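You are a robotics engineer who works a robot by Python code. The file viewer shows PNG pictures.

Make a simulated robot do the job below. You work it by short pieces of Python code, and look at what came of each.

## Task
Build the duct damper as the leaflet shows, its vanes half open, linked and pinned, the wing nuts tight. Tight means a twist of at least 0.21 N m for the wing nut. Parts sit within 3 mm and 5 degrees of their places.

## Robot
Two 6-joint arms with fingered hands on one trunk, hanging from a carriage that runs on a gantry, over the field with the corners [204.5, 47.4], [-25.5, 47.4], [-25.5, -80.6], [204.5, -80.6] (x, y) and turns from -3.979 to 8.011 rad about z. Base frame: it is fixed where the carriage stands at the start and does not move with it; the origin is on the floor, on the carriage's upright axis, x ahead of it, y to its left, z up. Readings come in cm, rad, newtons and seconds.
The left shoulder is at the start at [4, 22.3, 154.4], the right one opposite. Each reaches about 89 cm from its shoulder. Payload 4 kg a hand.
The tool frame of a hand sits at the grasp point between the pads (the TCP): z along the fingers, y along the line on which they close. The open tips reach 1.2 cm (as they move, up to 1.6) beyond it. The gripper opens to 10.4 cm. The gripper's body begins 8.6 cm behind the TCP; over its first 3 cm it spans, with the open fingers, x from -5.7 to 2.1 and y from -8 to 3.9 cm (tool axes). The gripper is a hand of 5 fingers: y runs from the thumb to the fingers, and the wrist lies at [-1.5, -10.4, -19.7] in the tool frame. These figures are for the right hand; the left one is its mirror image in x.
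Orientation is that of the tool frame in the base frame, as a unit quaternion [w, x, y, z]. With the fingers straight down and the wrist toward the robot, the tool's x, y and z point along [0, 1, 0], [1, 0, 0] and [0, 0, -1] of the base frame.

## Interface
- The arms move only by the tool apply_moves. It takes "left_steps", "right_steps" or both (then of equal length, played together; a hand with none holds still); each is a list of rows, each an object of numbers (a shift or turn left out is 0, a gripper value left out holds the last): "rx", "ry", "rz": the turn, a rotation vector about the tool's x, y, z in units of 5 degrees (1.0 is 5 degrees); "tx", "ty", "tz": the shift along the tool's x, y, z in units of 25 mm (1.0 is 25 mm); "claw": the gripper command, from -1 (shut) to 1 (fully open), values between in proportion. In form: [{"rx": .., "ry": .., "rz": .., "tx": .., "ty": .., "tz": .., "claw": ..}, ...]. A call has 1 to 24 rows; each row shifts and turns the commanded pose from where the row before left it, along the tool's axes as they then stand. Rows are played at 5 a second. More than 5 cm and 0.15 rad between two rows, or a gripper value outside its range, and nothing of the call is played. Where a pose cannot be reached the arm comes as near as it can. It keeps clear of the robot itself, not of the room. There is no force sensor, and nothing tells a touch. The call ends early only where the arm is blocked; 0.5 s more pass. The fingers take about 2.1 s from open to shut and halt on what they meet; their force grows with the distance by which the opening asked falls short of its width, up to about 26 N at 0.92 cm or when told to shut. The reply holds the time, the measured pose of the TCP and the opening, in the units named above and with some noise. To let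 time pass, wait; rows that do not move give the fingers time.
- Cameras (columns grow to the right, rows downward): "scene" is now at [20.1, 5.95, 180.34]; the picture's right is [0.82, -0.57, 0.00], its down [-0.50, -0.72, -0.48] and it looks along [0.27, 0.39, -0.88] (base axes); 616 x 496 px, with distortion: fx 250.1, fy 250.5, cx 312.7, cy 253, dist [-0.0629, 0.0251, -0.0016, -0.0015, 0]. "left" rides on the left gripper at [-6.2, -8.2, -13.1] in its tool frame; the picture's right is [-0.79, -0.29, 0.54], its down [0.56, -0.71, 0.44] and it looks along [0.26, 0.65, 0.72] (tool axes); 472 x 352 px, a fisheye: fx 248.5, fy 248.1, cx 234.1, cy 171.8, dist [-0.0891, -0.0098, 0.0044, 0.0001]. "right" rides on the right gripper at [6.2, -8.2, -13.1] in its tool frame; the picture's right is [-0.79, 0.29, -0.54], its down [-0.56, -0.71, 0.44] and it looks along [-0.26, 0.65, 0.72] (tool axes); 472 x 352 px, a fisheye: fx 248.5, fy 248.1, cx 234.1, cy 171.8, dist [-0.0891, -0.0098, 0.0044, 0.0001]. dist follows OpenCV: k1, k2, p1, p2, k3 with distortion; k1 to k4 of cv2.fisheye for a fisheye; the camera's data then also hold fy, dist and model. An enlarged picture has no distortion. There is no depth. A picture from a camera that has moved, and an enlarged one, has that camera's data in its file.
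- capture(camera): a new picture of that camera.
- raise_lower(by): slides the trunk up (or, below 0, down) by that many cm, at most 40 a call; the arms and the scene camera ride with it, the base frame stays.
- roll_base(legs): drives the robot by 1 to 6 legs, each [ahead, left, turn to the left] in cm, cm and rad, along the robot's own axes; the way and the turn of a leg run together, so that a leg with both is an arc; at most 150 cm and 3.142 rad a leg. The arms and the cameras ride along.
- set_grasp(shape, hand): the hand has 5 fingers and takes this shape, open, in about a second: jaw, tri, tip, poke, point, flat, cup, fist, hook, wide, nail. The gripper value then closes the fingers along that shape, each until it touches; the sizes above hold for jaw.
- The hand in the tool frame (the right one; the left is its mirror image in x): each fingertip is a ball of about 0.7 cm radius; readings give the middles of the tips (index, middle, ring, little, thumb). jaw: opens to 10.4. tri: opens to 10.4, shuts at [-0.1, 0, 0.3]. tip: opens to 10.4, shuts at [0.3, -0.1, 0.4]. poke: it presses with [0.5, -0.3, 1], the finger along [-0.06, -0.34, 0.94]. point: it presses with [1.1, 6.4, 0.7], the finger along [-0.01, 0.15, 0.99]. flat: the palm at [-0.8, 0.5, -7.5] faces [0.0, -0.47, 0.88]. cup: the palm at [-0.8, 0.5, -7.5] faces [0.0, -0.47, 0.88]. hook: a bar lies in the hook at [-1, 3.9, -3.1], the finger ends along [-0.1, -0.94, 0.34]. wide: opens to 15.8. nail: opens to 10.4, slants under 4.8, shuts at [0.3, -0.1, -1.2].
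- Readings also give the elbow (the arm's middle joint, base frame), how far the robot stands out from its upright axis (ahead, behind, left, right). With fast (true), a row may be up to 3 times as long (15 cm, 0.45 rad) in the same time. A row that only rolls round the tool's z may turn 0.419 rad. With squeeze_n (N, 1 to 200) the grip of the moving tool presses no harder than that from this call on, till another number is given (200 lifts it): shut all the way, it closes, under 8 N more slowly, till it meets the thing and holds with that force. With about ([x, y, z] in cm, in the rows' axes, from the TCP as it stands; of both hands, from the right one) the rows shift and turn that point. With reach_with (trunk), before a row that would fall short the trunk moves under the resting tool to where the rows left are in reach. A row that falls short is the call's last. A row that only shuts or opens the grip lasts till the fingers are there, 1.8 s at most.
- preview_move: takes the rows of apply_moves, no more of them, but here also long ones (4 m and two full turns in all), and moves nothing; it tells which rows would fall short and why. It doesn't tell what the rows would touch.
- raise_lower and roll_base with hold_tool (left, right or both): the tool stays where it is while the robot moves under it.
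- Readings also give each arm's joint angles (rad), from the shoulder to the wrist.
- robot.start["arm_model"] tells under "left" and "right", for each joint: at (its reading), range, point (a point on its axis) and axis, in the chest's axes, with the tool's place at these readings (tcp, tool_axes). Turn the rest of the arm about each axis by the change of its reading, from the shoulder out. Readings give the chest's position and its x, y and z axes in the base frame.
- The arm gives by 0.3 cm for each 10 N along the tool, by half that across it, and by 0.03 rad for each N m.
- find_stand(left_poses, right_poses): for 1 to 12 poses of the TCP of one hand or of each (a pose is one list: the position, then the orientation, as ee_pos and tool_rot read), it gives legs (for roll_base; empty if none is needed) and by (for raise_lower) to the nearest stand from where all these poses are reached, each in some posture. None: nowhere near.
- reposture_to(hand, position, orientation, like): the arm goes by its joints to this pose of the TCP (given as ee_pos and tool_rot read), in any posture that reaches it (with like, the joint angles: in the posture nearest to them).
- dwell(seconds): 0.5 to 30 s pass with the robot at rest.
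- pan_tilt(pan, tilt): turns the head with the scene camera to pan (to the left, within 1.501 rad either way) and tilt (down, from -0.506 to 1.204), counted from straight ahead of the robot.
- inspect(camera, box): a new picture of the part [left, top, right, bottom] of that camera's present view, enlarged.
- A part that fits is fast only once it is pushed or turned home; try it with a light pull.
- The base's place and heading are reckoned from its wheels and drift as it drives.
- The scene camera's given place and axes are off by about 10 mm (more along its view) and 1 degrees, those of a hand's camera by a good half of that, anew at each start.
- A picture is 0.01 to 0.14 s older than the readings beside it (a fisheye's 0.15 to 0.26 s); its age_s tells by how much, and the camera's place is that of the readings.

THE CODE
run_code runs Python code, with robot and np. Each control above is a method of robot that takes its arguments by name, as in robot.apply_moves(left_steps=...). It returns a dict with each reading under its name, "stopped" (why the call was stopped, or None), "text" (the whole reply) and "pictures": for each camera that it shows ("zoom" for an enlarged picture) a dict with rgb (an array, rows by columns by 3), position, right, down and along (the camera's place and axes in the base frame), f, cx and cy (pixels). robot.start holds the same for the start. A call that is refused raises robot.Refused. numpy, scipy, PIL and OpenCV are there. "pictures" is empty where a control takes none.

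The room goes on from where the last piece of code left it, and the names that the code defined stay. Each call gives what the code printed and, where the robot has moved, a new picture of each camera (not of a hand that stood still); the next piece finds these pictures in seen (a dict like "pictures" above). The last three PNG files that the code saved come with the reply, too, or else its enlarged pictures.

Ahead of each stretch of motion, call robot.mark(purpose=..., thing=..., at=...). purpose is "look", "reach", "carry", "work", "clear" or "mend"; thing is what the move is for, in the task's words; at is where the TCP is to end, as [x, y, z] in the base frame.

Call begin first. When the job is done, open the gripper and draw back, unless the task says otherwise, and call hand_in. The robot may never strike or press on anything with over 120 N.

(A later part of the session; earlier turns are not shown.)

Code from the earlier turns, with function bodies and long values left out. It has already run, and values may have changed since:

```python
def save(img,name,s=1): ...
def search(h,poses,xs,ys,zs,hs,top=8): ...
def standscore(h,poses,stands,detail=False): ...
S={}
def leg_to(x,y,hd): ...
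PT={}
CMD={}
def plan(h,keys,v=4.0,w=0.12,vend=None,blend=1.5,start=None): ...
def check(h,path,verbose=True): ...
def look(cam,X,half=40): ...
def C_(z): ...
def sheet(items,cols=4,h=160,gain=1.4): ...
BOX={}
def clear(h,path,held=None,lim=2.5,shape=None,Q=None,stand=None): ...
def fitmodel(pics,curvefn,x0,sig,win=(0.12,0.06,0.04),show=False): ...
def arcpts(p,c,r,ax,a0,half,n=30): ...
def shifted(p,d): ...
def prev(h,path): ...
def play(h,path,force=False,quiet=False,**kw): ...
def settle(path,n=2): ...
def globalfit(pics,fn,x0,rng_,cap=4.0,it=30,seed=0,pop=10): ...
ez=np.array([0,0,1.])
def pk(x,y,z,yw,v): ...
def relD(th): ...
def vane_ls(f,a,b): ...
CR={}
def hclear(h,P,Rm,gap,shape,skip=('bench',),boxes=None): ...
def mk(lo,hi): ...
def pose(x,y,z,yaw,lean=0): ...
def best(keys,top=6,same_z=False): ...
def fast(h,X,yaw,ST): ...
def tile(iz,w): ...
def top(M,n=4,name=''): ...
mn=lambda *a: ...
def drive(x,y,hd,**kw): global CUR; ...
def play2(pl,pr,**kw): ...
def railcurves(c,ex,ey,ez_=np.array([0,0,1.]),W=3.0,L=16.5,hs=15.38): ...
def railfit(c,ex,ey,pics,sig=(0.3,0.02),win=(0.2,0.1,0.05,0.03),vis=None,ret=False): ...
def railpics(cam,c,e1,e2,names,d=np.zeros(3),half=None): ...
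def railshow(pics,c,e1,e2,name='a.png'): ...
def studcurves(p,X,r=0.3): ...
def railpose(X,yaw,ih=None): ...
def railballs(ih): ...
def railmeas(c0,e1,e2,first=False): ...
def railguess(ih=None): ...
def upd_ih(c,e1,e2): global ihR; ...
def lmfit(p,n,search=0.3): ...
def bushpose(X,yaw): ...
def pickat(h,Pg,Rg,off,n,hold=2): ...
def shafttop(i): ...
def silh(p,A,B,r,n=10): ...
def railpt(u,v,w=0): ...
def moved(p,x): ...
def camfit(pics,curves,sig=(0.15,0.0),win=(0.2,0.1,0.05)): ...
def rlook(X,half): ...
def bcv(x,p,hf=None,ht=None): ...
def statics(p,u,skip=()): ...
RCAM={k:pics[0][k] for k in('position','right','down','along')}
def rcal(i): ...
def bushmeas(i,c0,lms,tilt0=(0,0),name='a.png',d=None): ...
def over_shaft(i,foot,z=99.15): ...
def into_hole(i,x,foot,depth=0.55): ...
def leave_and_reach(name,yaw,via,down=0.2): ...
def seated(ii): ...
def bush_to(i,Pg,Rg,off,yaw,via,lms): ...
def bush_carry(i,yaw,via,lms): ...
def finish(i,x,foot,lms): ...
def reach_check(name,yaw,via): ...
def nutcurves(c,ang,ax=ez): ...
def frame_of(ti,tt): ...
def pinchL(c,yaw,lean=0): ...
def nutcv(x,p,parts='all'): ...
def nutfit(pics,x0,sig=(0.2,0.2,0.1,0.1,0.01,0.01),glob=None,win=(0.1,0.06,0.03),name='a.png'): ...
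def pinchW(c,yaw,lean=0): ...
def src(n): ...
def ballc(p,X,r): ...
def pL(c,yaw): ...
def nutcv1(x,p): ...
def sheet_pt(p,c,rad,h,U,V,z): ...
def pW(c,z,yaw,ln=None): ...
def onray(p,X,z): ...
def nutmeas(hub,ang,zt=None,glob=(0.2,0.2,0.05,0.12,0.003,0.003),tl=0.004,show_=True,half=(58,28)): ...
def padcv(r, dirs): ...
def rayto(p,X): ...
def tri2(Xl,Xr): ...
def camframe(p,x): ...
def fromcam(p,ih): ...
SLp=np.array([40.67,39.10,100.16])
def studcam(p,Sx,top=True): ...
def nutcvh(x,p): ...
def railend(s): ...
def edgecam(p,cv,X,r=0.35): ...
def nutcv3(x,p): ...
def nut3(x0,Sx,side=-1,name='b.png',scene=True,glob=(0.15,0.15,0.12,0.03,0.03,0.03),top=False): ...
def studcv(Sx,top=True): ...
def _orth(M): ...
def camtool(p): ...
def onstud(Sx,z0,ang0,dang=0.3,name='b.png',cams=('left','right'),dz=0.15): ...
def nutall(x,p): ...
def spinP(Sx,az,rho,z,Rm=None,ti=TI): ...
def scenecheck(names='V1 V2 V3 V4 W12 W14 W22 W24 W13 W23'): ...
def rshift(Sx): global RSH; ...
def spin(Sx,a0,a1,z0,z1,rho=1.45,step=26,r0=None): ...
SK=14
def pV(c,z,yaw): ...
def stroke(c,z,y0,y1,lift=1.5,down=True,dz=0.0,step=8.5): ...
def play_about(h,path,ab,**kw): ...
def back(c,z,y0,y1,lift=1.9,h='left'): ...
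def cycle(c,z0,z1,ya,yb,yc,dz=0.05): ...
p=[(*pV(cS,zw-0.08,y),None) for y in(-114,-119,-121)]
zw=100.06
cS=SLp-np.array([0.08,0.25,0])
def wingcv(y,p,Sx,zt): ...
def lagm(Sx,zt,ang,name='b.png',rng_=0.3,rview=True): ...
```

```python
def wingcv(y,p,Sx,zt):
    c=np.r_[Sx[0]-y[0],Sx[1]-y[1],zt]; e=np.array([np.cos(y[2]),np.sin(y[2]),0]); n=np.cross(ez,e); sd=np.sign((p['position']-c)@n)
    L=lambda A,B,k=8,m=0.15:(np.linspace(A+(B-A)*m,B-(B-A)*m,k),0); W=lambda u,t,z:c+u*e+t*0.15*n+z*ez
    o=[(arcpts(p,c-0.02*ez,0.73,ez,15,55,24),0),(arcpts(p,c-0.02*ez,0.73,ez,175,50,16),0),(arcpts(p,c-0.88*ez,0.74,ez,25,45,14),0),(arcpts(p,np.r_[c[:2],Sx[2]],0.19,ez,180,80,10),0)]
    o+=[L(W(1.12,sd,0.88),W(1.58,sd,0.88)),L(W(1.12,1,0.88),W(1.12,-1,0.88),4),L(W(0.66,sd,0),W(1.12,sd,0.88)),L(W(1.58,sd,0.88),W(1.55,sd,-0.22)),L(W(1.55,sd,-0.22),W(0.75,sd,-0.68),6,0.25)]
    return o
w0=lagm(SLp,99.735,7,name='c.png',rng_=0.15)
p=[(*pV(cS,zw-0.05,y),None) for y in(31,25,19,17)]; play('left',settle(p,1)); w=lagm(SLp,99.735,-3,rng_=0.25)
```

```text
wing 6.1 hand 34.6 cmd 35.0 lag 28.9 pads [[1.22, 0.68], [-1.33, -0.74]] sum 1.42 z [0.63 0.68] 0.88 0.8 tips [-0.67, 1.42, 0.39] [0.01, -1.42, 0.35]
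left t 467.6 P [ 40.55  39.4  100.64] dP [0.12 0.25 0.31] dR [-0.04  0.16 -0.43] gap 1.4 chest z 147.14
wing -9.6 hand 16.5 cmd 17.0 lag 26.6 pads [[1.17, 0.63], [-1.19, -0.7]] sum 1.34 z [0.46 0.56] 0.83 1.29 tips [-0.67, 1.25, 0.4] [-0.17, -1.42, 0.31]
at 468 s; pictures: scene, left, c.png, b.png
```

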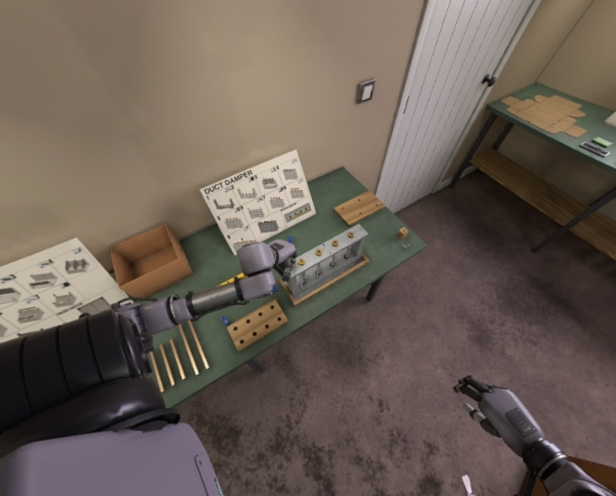

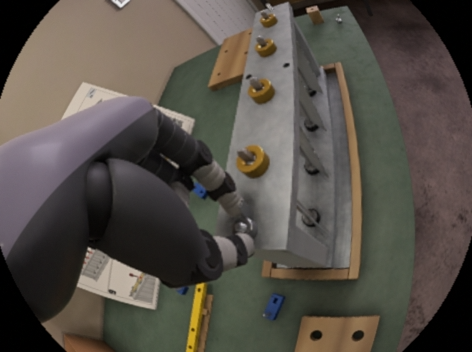

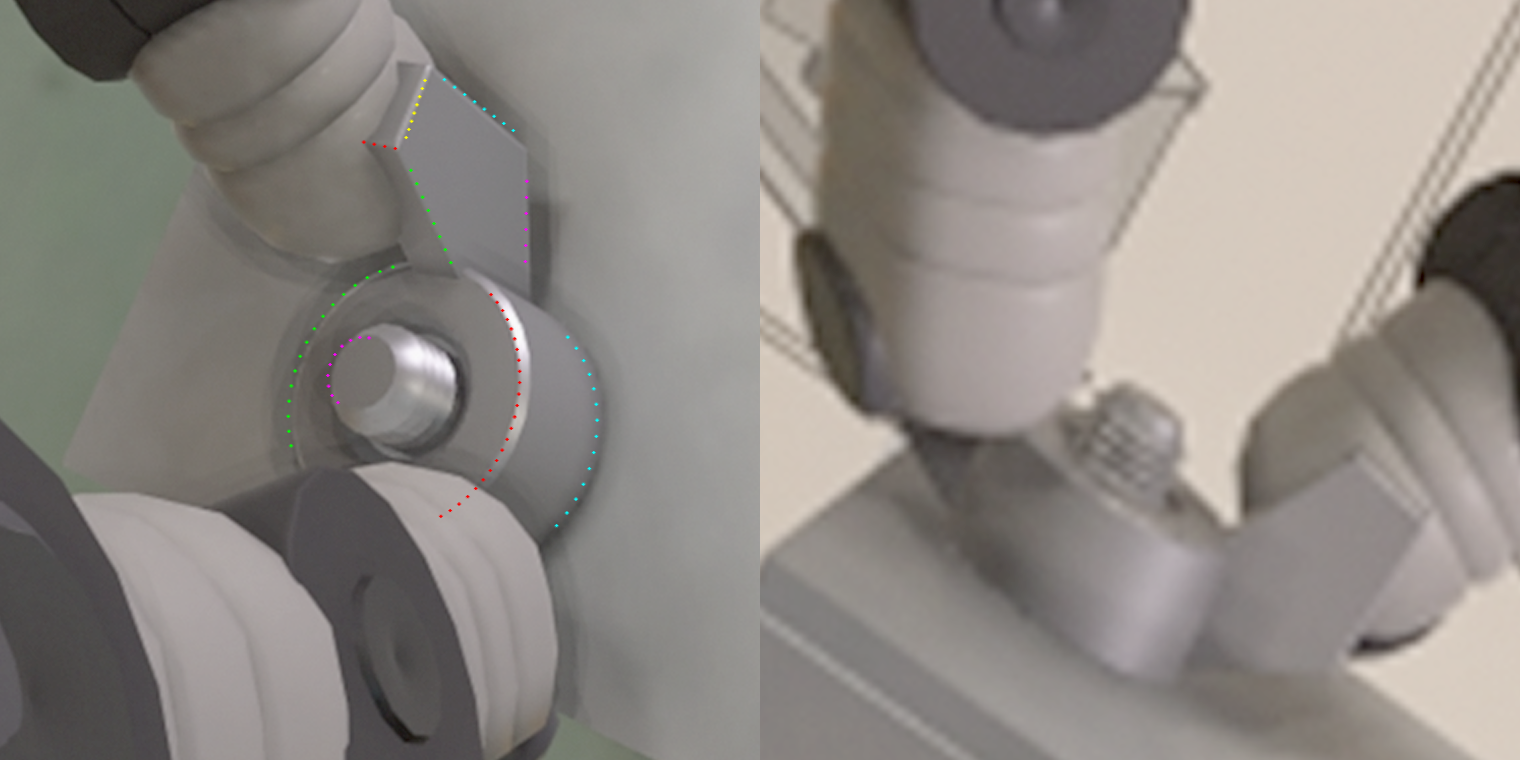

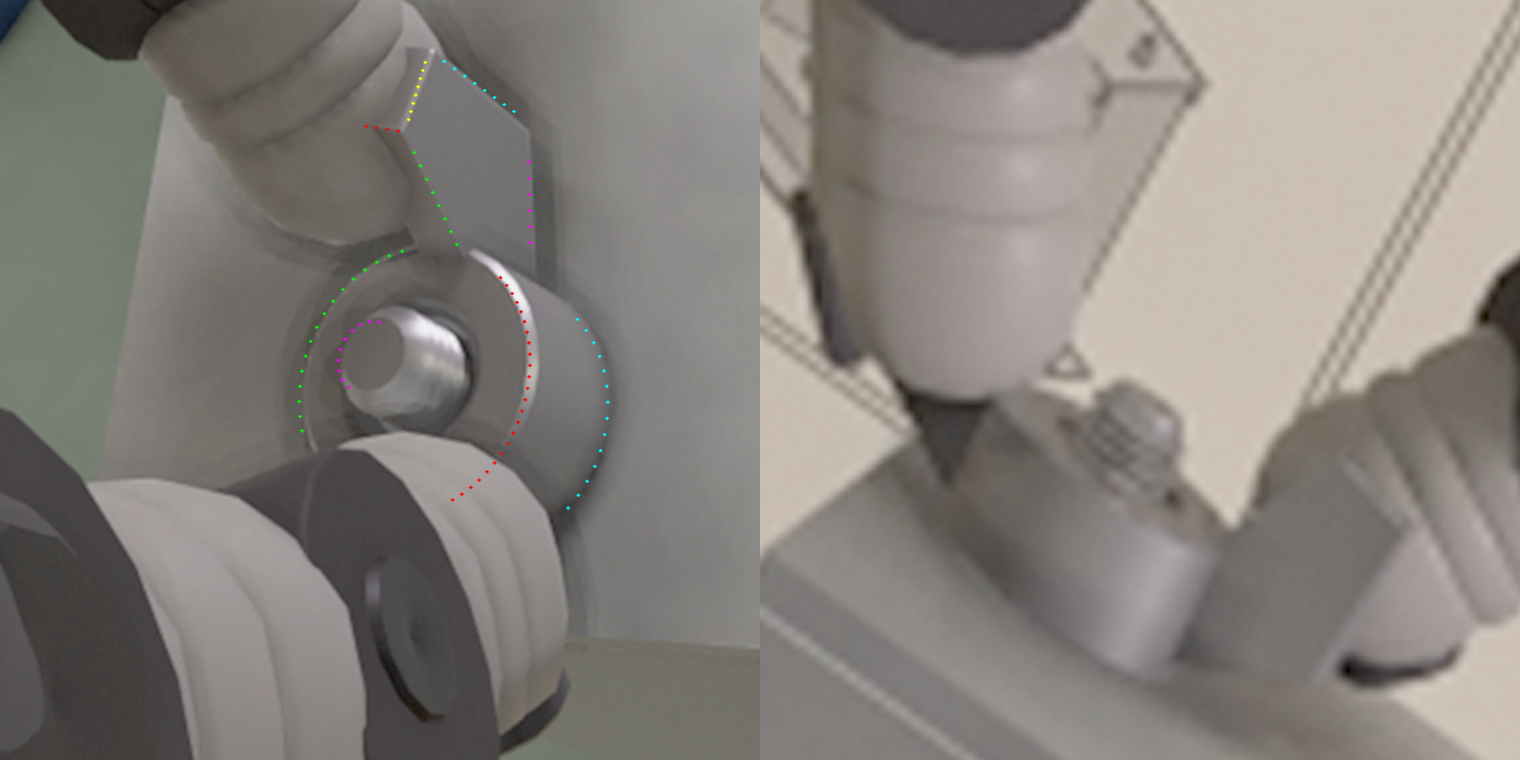

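```python
p=[(*pV(cS,zw-0.08,y),None) for y in(13,6,-1,-3)]; play('left',settle(p,1)); w=lagm(SLp,99.735,-24,rng_=0.25); scenecheck('V1 V4 W14 W24')
```

```text
left t 468.8 P [ 40.64  39.46 100.75] dP [0.1  0.27 0.45] dR [ 0.15  0.18 -0.45] gap 1.39 chest z 147.05
wing -27.7 hand -3.3 cmd -3.0 lag 24.7 pads [[1.3, 0.64], [-1.25, -0.73]] sum 1.38 z [0.66 0.7 ] 0.74 0.94 tips [-0.67, 1.43, 0.34] [-0.17, -1.42, 0.31]
V1 [-0.02  0.1 ] 0.004 0.9
V4 [-0.02  0.09] 0.007 0.95
W14 [0.06 0.09] 0.005 0.98
W24 [0.07 0.07] 0.003 1.0
at 469 s; pictures: scene, left, b.png
```

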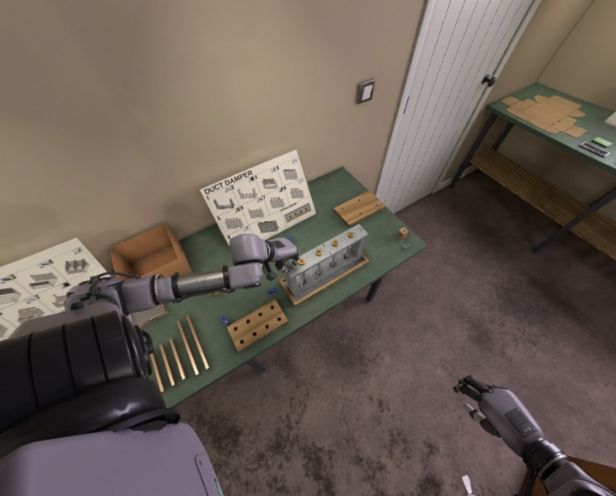

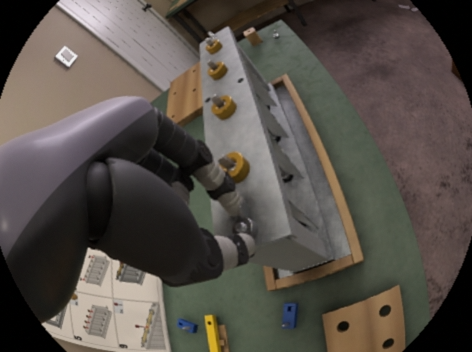

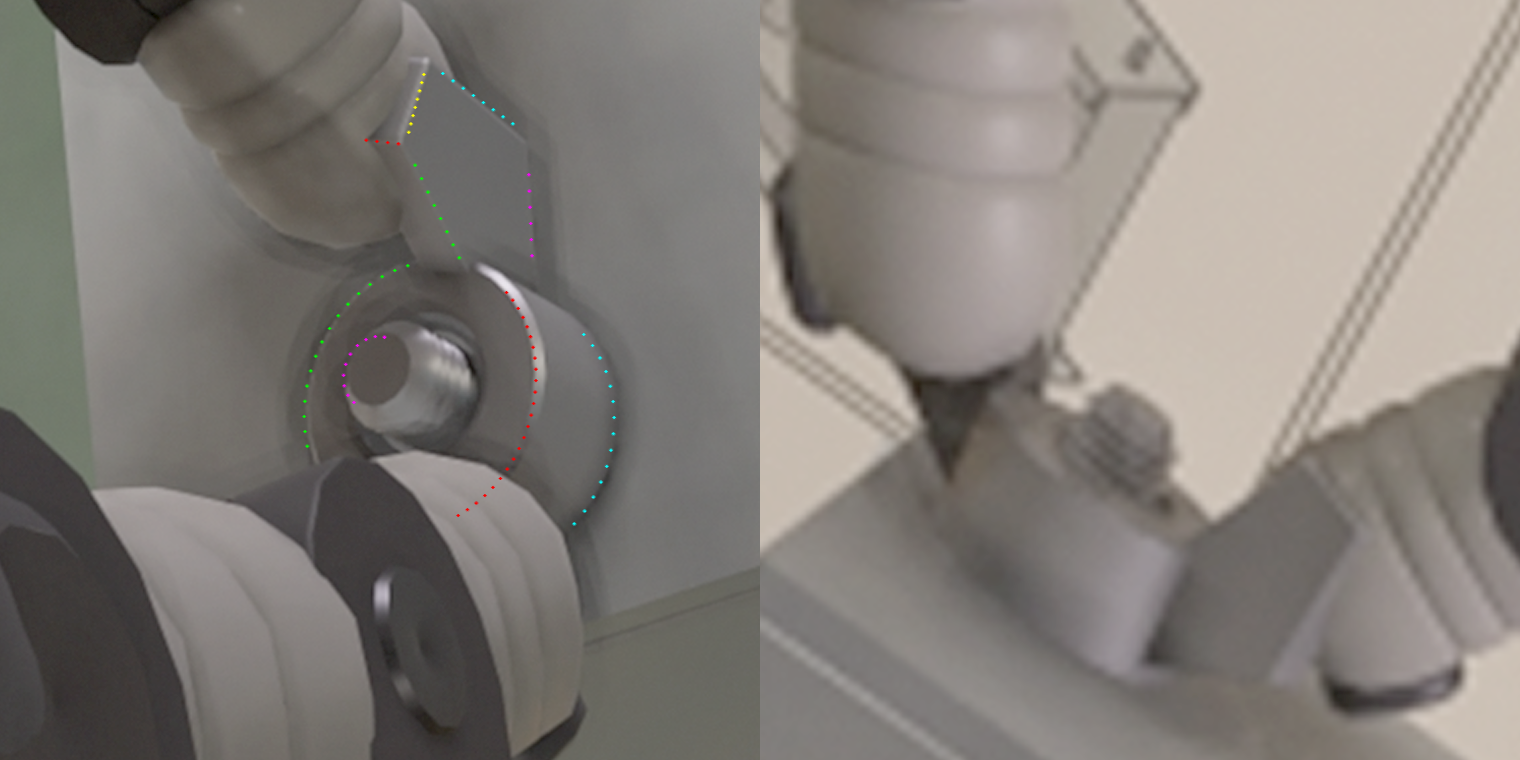

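```python
zw=99.98
p=[(*pV(cS,zw-dz_,y),None) for y,dz_ in((-7,0.08),(-14,0.15),(-21,0.18),(-23,0.18))]; play('left',settle(p,1)); w=lagm(SLp,99.735,-44,rng_=0.25)
```

```text
left t 470.3 P [ 40.81  39.49 100.52] dP [0.15 0.31 0.4 ] dR [-0.34 -0.14 -0.08] gap 1.46 chest z 147.05
wing -45.0 hand -23.2 cmd -23.0 lag 22.0 pads [[1.26, 0.57], [-1.23, -0.67]] sum 1.24 z [0.38 0.5 ] 0.72 0.77 tips [-0.67, 1.27, 0.45] [-0.22, -1.48, 0.33]
at 470 s; pictures: scene, left, b.png
```

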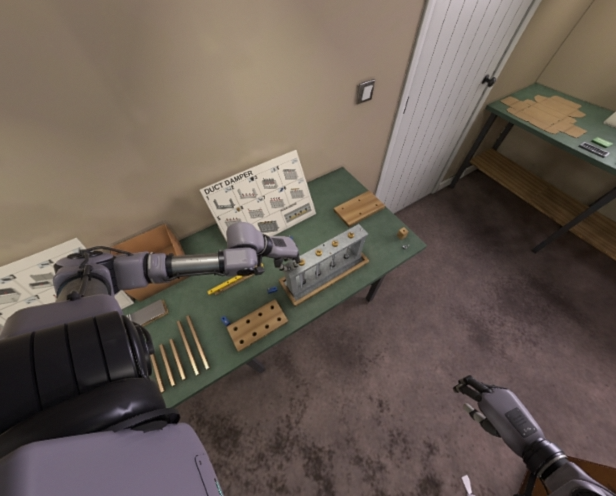

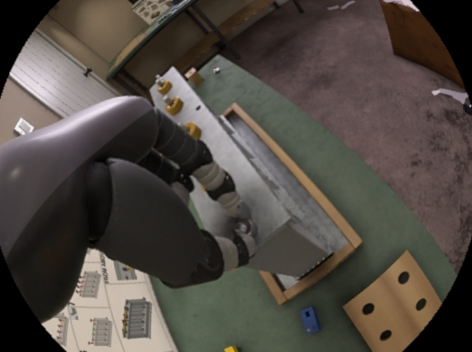

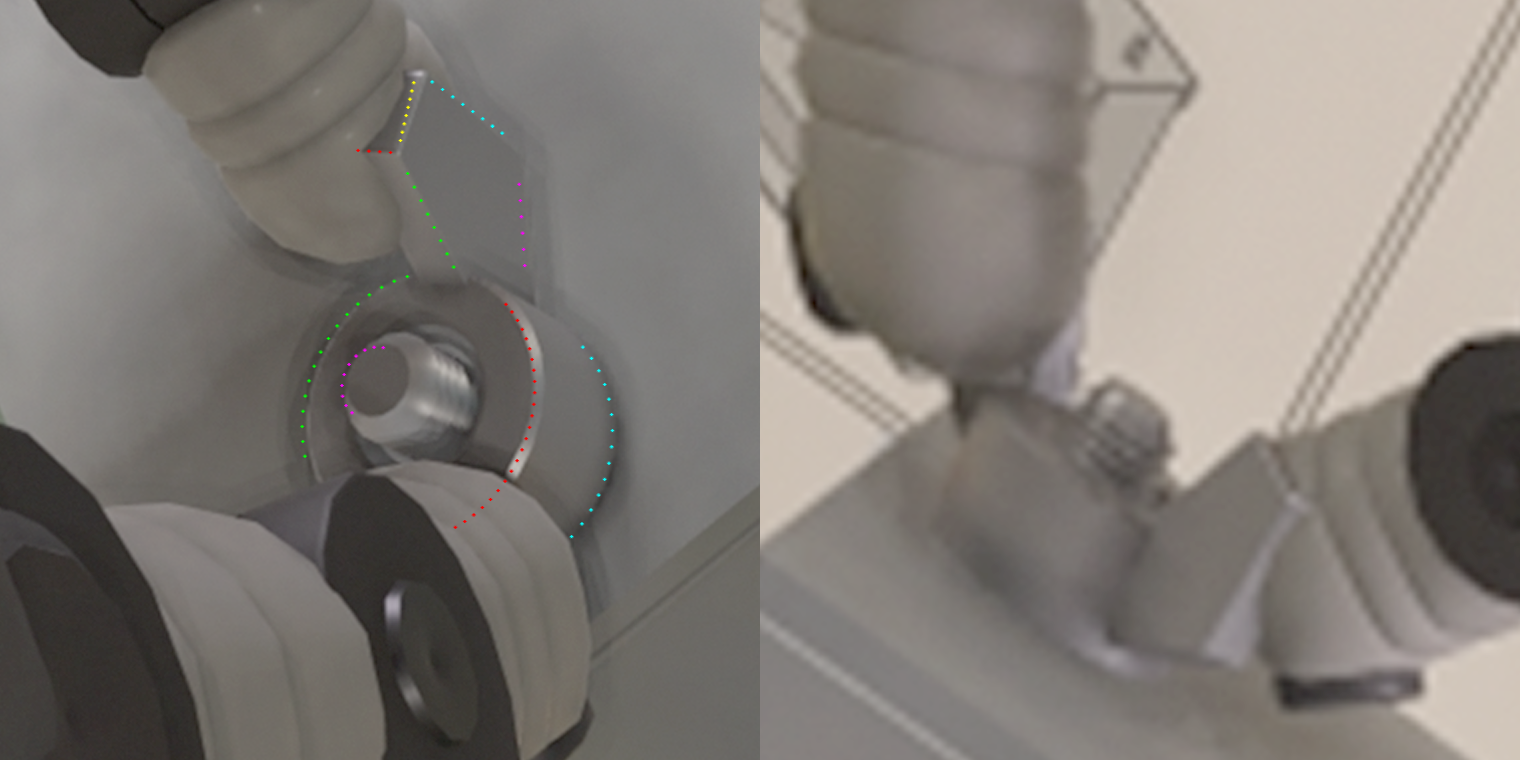

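```python
p=[(*pV(cS,zw-0.18,y),None) for y in(-27,-34,-41,-46,-48)]; play('left',settle(p,1)); w=lagm(SLp,99.73,-66,rng_=0.25)
```

```text
left t 471.7 P [ 41.04  39.32 100.51] dP [0.24 0.2  0.39] dR [-0.25 -0.26 -0.05] gap 1.51 chest z 147.05
wing -69.5 hand -48.0 cmd -48.0 lag 21.5 pads [[1.27, 0.58], [-1.14, -0.68]] sum 1.26 z [0.38 0.51] 0.82 0.94 tips [-0.67, 1.27, 0.45] [-0.3, -1.42, 0.31]
at 472 s; pictures: scene, left, b.png
```

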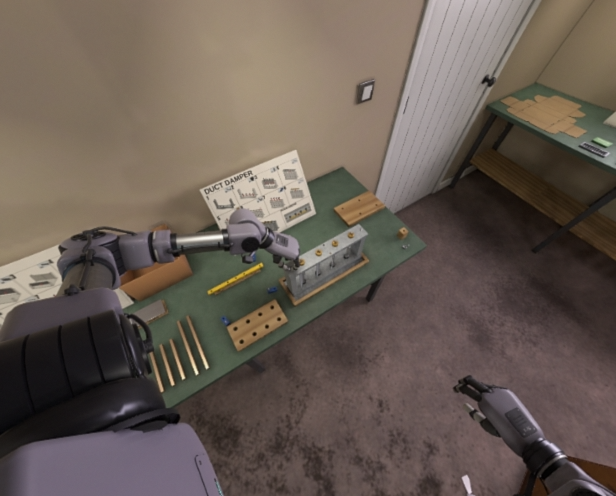

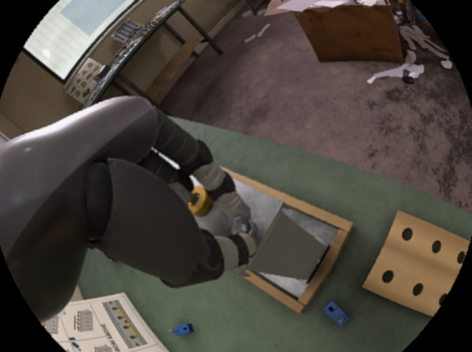

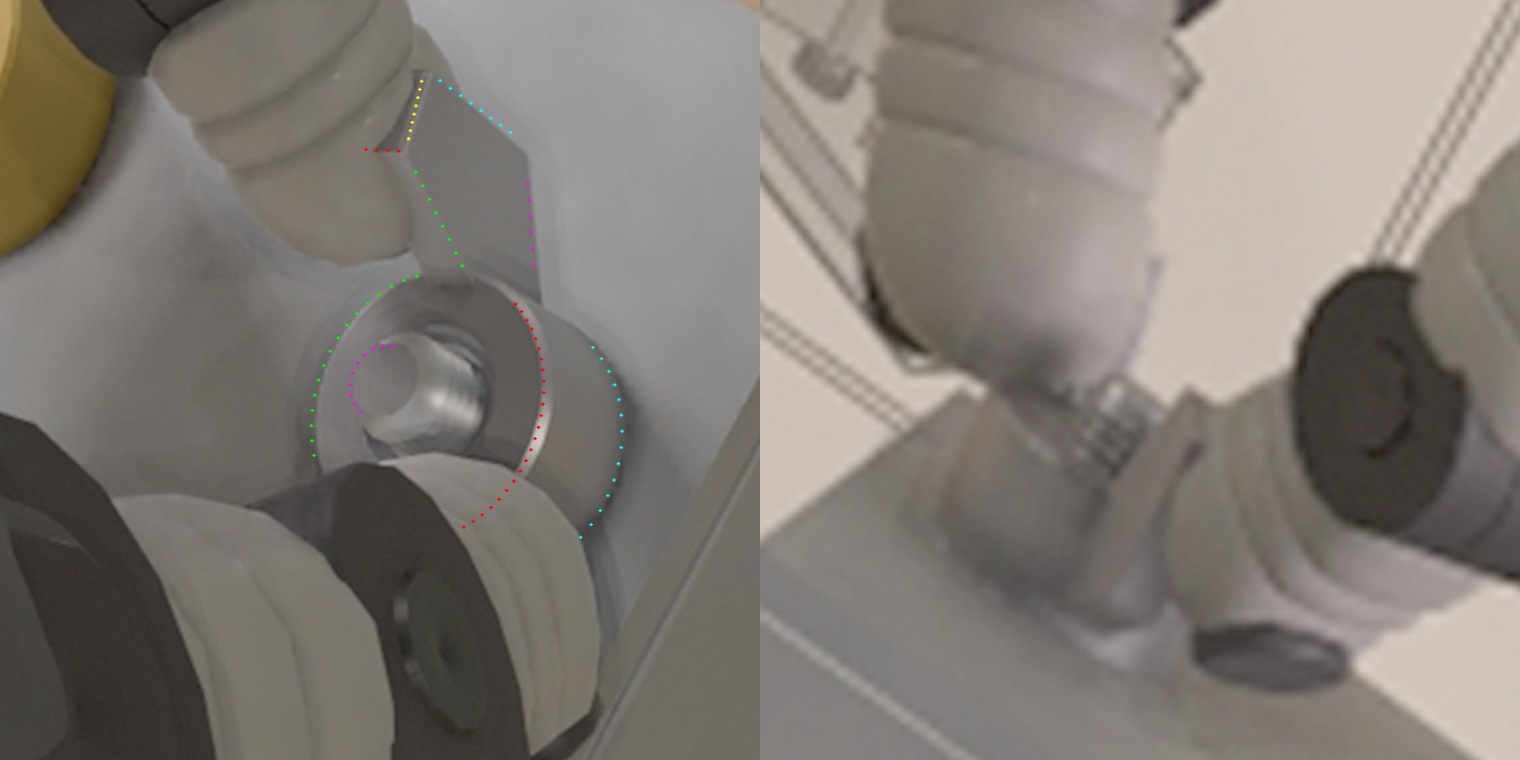

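```python
p=[(*pV(cS,zw-0.18,y),None) for y in(-52,-59,-66,-73,-77,-78)]; play('left',settle(p,1)); w=lagm(SLp,99.725,-96,rng_=0.25); scenecheck('V1 V4 W14')
```

```text
left t 473.5 P [ 41.32  39.25 100.68] dP [0.42 0.27 0.56] dR [-0.22 -0.05  0.13] gap 1.28 chest z 147.06
wing -88.8 hand -78.0 cmd -78.0 lag 10.8 pads [[1.27, 0.55], [-1.3, -0.62]] sum 1.17 z [0.44 0.6 ] 0.76 0.72 tips [-0.67, 1.27, 0.45] [-0.65, -1.55, 0.28]
V1 [-0.02  0.1 ] 0.011 0.85
V4 [-0.03  0.08] 0.005 0.98
W14 [0.06 0.08] 0.004 0.98
at 473 s; pictures: scene, left, b.png
```

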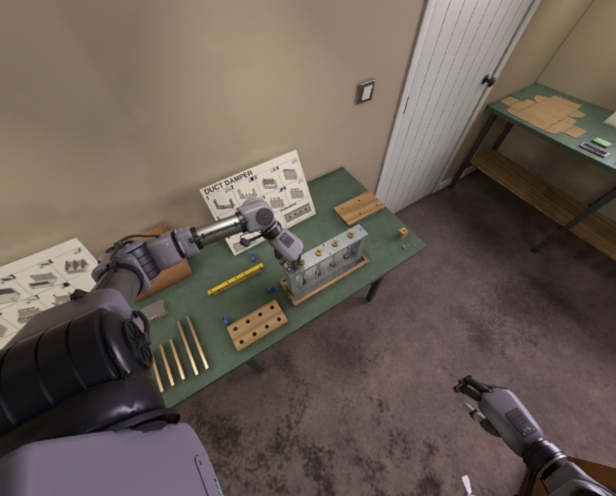

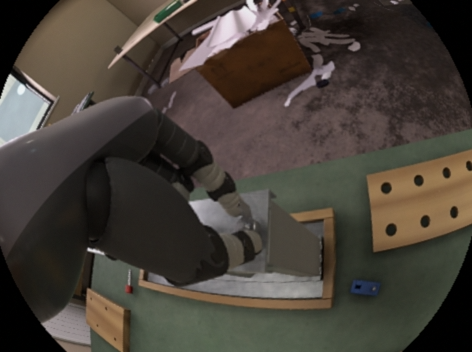

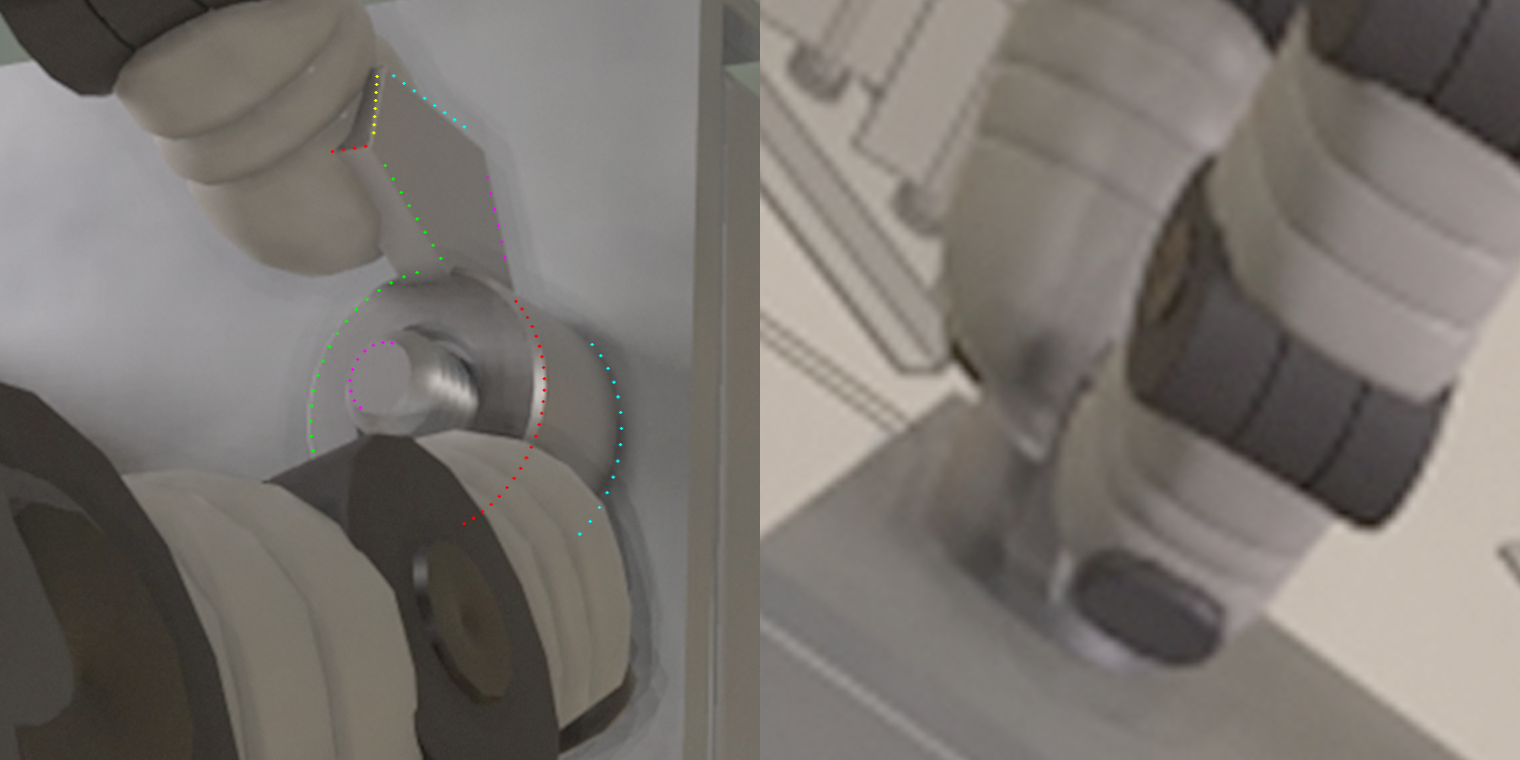

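```python
NRp=np.array([91.9,29.7,82.83])
ps=C_(look('scene',NRp,12)); pr=rlook(NRp,16)
def nutcvs(x,p): return nutcv(x,p)
x,sc=globalfit([ps],nutcv,np.r_[NRp,0,0,0],np.array([0.8,0.8,0.01,1.57,0.002,0.002]),it=40,pop=20); print(x[:3],np.degrees(x[3]),sc)
save(sheet([(ps,[X for X,_ in nutcv(x,ps)],NRp,5),(pr,[],NRp,5)],2,380,1.7),'b.png')
```

```text
[91.89 29.67 82.84] -18.199502394760973 0.953835989841421
at 473 s; pictures: b.png
```

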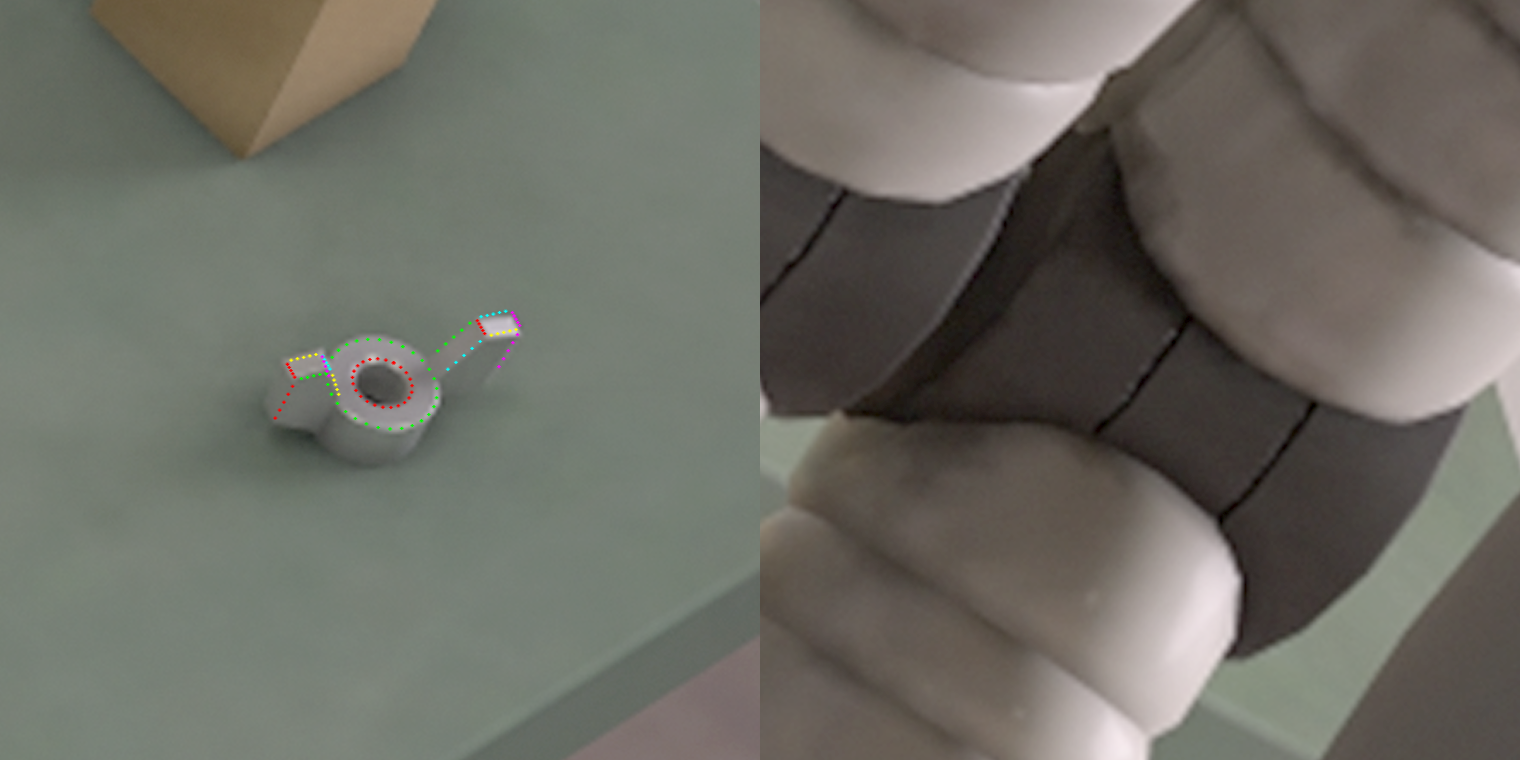

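```python
SRp=np.array(PT['SR']); print(SRp,CR,BOX['block'])
poses=[pinchW([91.9,29.7,83.3],-18,4),pinchW([91.9,29.7,90],-18,4),pinchW(SRp+[0,0,2.2],70,4)]+[pV(SRp,100.3,y) for y in(88,60,30,0,-30,-60,-90,-112)]
search('left',poses,range(32,52,2),range(-16,2,2),(144,147,150),(-15,-10,-5,0,5,10),top=12)
print(standscore('left',poses,[(36.1,-7.1,147,3),(39,-7,147,3),(40,-9,147,3)]).round(2))
```

```text
[ 71.43  39.17 100.11] {'C1': (array([51.16, 59.18, 82.95]), np.float64(56.67977112859114)), 'C2': (array([34.48, 62.04, 82.95]), np.float64(245.41565338750465)), 'C3': (array([13.21, 42.83, 82.95]), np.float64(282.4314856829313)), 'C4': (array([34.9 , 43.35, 82.95]), 172.0)} (array([95.04, 35.23, 84.1 ]), array([[1., 0., 0.],
       [0., 1., 0.],
       [0., 0., 1.]]), array([1.6, 1.6, 2.1]))
(48, -8, 150, 10) 0.27 [0.3 0.3 0.4 0.3 0.4 0.4 0.4 0.3 0.6 0.7 0.3]
(42, -10, 150, 5) 0.26 [0.4 0.4 0.4 0.3 0.6 0.5 0.5 0.3 0.6 0.7 0.3]
(40, -8, 150, 5) 0.25 [0.3 0.3 0.4 0.3 0.5 0.5 0.5 0.5 0.7 0.6 0.3]
(36, -12, 150, 0) 0.25 [0.3 0.5 0.4 0.3 0.6 0.6 0.5 0.3 0.7 0.6 0.3]
(46, -4, 150, 5) 0.25 [0.3 0.3 0.3 0.3 0.4 0.4 0.4 0.3 0.3 0.6 0.5]
(44, -4, 150, 5) 0.25 [0.2 0.3 0.3 0.2 0.3 0.4 0.4 0.4 0.5 0.7 0.4]
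(40, -6, 150, 5) 0.25 [0.3 0.3 0.3 0.2 0.4 0.5 0.5 0.5 0.6 0.6 0.3]
(42, -8, 150, 5) 0.25 [0.3 0.3 0.4 0.2 0.5 0.5 0.5 0.3 0.6 0.7 0.3]
(46, -8, 150, 10) 0.24 [0.3 0.3 0.4 0.3 0.4 0.4 0.5 0.4 0.6 0.6 0.2]
(42, -6, 150, 5) 0.24 [0.3 0.3 0.4 0.2 0.4 0.5 0.5 0.4 0.6 0.7 0.3]
(44, -6, 150, 5) 0.24 [0.3 0.3 0.4 0.2 0.4 0.4 0.4 0.3 0.5 0.7 0.4]
(42, -4, 150, 5) 0.24 [0.2 0.3 0.3 0.2 0.3 0.4 0.4 0.5 0.6 0.7 0.3]
[[ 0.31  0.34  0.28  0.16  0.43  0.48  0.47  0.5   0.67  0.58  0.22]
 [ 0.33  0.35  0.27  0.14  0.43  0.42  0.43  0.27  0.51  0.71  0.31]
 [ 0.37  0.4   0.28  0.15  0.44  0.43  0.39 -0.02  0.41  0.74  0.33]]
at 473 s; pictures: none, as the robot has not moved
```

```python
DX=31.6; NRw=-18.2; LN=4
keys=[(*pV(cS,100.2,-66),None),(*pV(cS,101.0,-56),None),(*pV(cS,102.6,-50),None),(*pW([44,36.5],106,-40),4.2,3.0),(*pW([52,31.5],106.5,-25),None,4.0),(*pW([91.9-DX,29.7],104,NRw),None,4.0)]
path=plan('left',keys,v=1.0,w=0.13,blend=1.2)
k=[i for i,(p_,r_,g) in enumerate(path) if p_[2]>103.3][0]
path=[(p_,r_,4.2 if i==k else None) for i,(p_,r_,g) in enumerate(path)]
print(check('left',path),k); clear('left',path,lim=2.0); print(prev('left',path))
p=robot.capture(camera='right')['pictures']['right']; pr=rlook(np.array([60.3,29.7,83]),60); save(sheet([(pr,[np.array([[60.3,29.7,83.]])],np.array([60.3,29.7,83]),12)],1,250),'b.png')
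```

```text
rows 13 err 0.02 margins [0.65 0.41 0.43 1.32 0.71 1.89] min|q6| 0.61 max dq [0.2  0.28 0.14 0.2  0.28 0.17] end q [ 0.27  0.24  1.68  0.3  -1.26 -0.18]
True 5
clear {'fingers-postL': (0.3, 0), 'fingers-toprail': (0.2, 0), 'fingers-studL': (0.4, 1), 'thumb-postL': (0.3, 0), 'thumb-toprail': (0.3, 0), 'thumb-studL': (-0.1, 1)}
['every row is in reach']
at 473 s; pictures: scene, b.png
```

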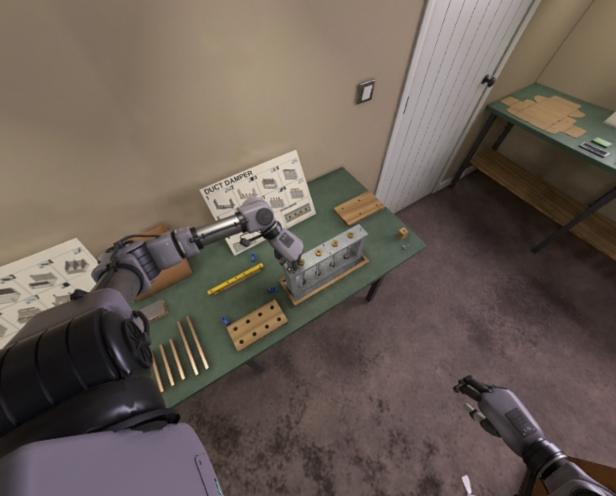

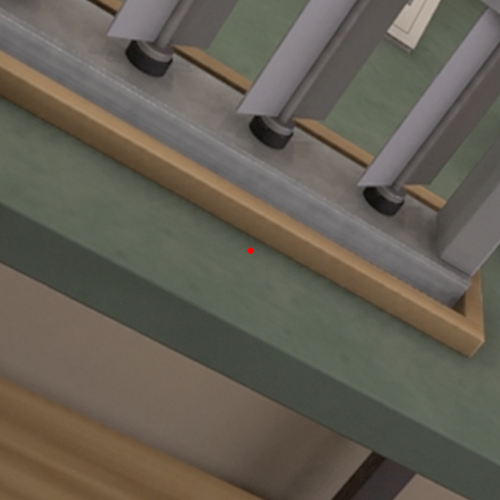

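```python
robot.mark(purpose='clear',thing='wing nut (left), now tight',at=[float(v) for v in path[-1][0]])
play('left',path,squeeze_n=12)
rshift(SLp); pr=rlook(SLp,12); ps=C_(look('scene',SLp,9))
save(sheet([(pr,[],SLp,2.4),(ps,[],SLp,3.2)],2,330,1.6),'b.png')
x,sc=globalfit([ps],nutcv,np.r_[SLp[:2],99.74,np.radians(-89),0,0],np.array([0.2,0.2,0.005,0.3,0.002,0.002])); print('left nut',x[:3],np.degrees(x[3]),sc); WL_ANG=np.degrees(x[3])
print(S['robot x, y, heading'])
```

```text
left t 476.6 P [ 60.25  30.07 104.6 ] dP [-0.11  0.03  0.23] dR [-0.2   0.12 -0.68] gap 4.19 chest z 147.05
edges right [ 0.09  0.29 -0.  ] 0.98 0.62
right shift [0.12 0.03 0.07]
left nut [40.65 38.94 99.74] -89.81169445907508 0.867641394243326
[5.57, -7.05, 0.052]
at 477 s; pictures: scene, left, b.png
```

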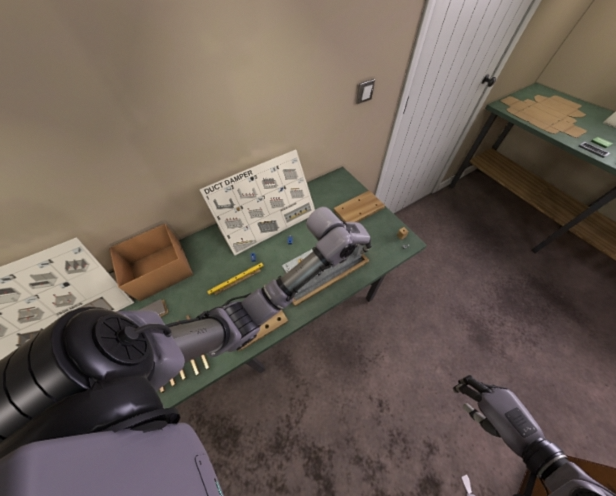

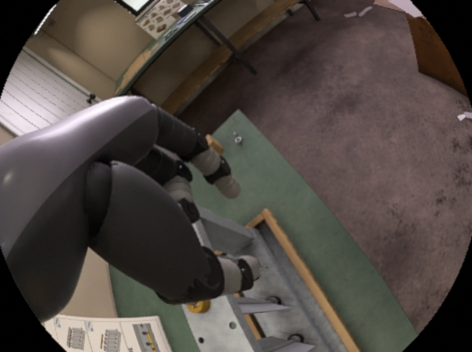

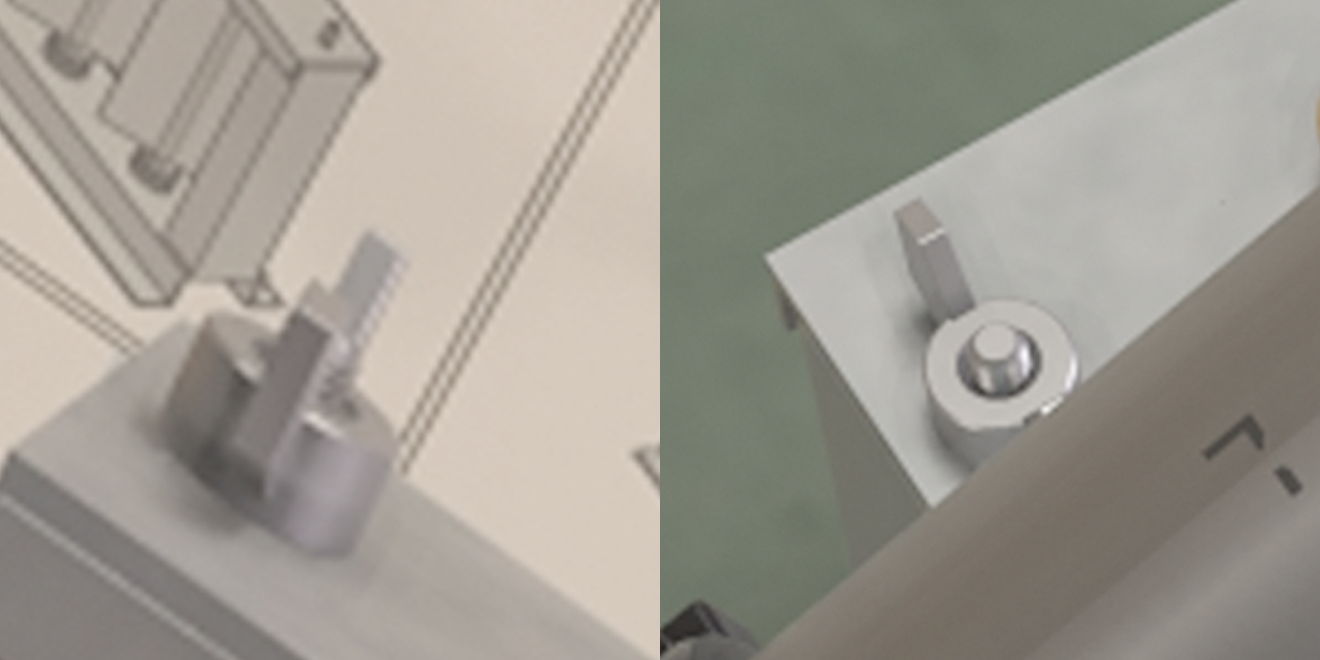

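```python
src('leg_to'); lg=leg_to(37.2,-7.05,3.0); print(lg)
assert abs(lg[2])<0.02 and 30<lg[0]<33
robot.mark(purpose='reach',thing='wing nut (right)',at=[float(v) for v in pW([91.9,29.7],83.3,NRw)[0]])
drive(37.2,-7.05,3.0)
scenecheck('V1 V2 V3 V4 UMF UMB')
```

```text
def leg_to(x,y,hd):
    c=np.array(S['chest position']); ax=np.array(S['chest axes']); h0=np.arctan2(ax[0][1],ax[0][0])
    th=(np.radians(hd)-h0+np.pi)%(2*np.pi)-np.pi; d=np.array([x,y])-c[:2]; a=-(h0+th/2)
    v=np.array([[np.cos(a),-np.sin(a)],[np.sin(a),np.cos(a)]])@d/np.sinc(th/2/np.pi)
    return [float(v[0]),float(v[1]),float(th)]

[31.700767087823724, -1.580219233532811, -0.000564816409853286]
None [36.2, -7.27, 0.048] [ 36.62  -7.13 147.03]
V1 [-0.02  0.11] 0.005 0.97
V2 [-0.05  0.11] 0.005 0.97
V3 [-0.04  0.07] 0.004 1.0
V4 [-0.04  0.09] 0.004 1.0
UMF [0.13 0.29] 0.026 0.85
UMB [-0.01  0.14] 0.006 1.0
at 479 s; pictures: scene, right, left, 2594_zoom.png, 2596_zoom.png, 2598_zoom.png
```

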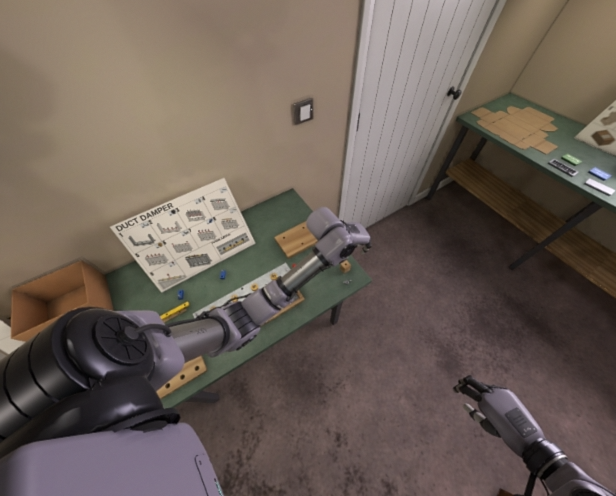

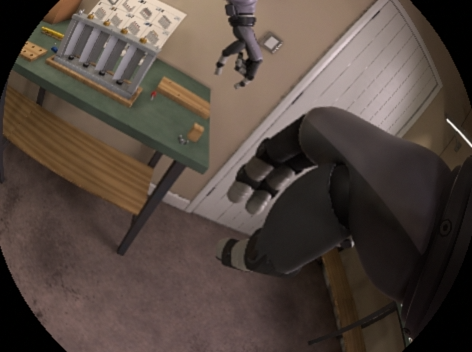

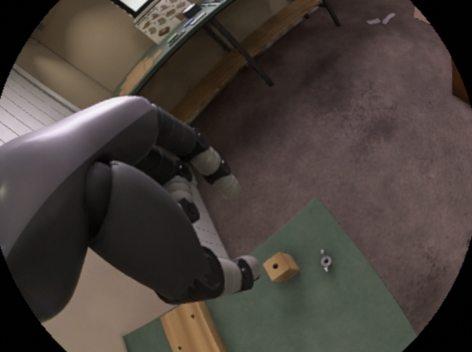

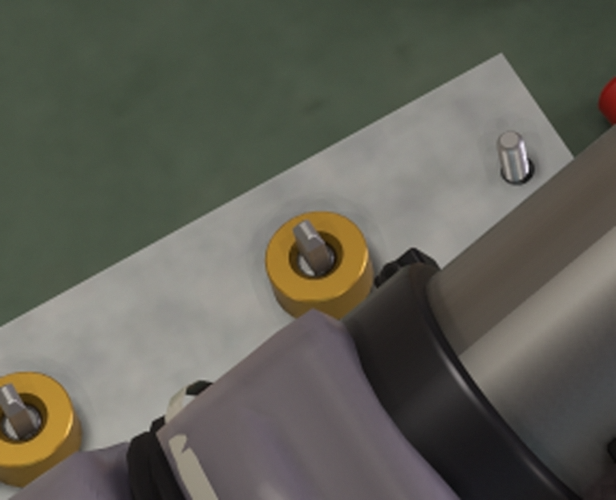

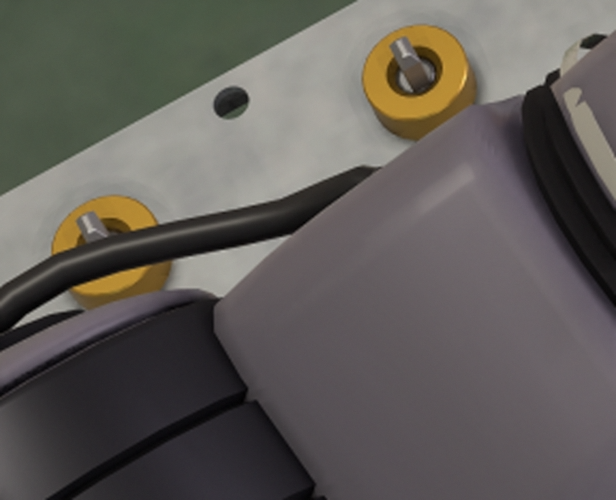

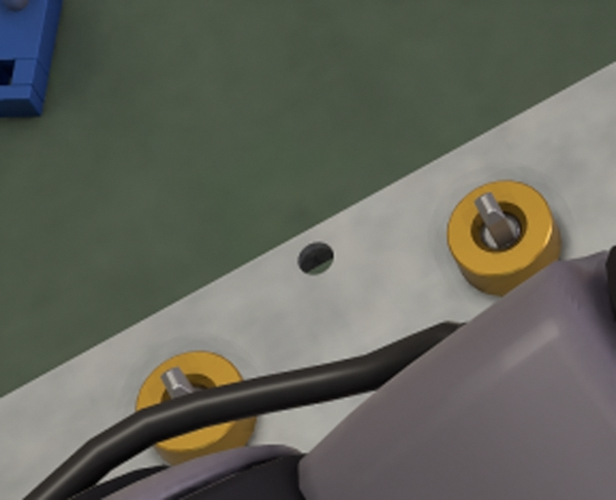

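```python
print({k:np.round(v,3) for k,v in RCAM.items()})
pa=C_(look('right',SRp,12)); pb_=C_(look('right',NRp,12)); print(pa['along'],pb_['along'],pa['position'])
RCAM={k:pa[k] for k in RCAM}
pr=rlook(SRp,12); RSH=studcam(pr,SRp,True)
ps=C_(look('scene',NRp,10)); pl=C_(look('left',NRp,26)); prn=rlook(NRp,12)
xs=[]
for p in(ps,pl,prn):
    x,sc=globalfit([p],nutcv,np.r_[NRp,np.radians(-18),0,0],np.array([0.7,0.7,0.003,0.2,0.002,0.002]),it=40,pop=15); x,s_,e=fitmodel([p],nutcv,x,(0.1,0.1,0.005,0.1,0.002,0.002),win=(0.08,0.05)); xs.append(x); print(p['cam'],x[:3],np.degrees(x[3]).round(1),round(sc,2))
save(sheet([(p,[X for X,_ in nutcv(x,p)],x[:3],2.6) for p,x in zip((ps,pl,prn),xs)]+[(shifted(pr,RSH),[X for X,_ in studcv(SRp)(pr)],SRp,2.4)],4,210,1.6),'b.png')
```

```text
{'position': array([ 47.37, -27.8 , 116.83]), 'right': array([ 0.79, -0.07,  0.61]), 'down': array([ 0.44, -0.63, -0.65]), 'along': array([ 0.42,  0.78, -0.47])}
[ 0.43  0.77 -0.47] [ 0.43  0.77 -0.47] [ 78.39 -27.79 116.91]
stud right [-0.32 -0.05 -0.08] 0.98 0.96
scene [91.9  29.68 82.83] -20.2 0.96
left [92.22 29.86 82.83] -20.7 0.95
right [92.26 30.05 82.83] -20.8 0.95
at 479 s; pictures: b.png
```

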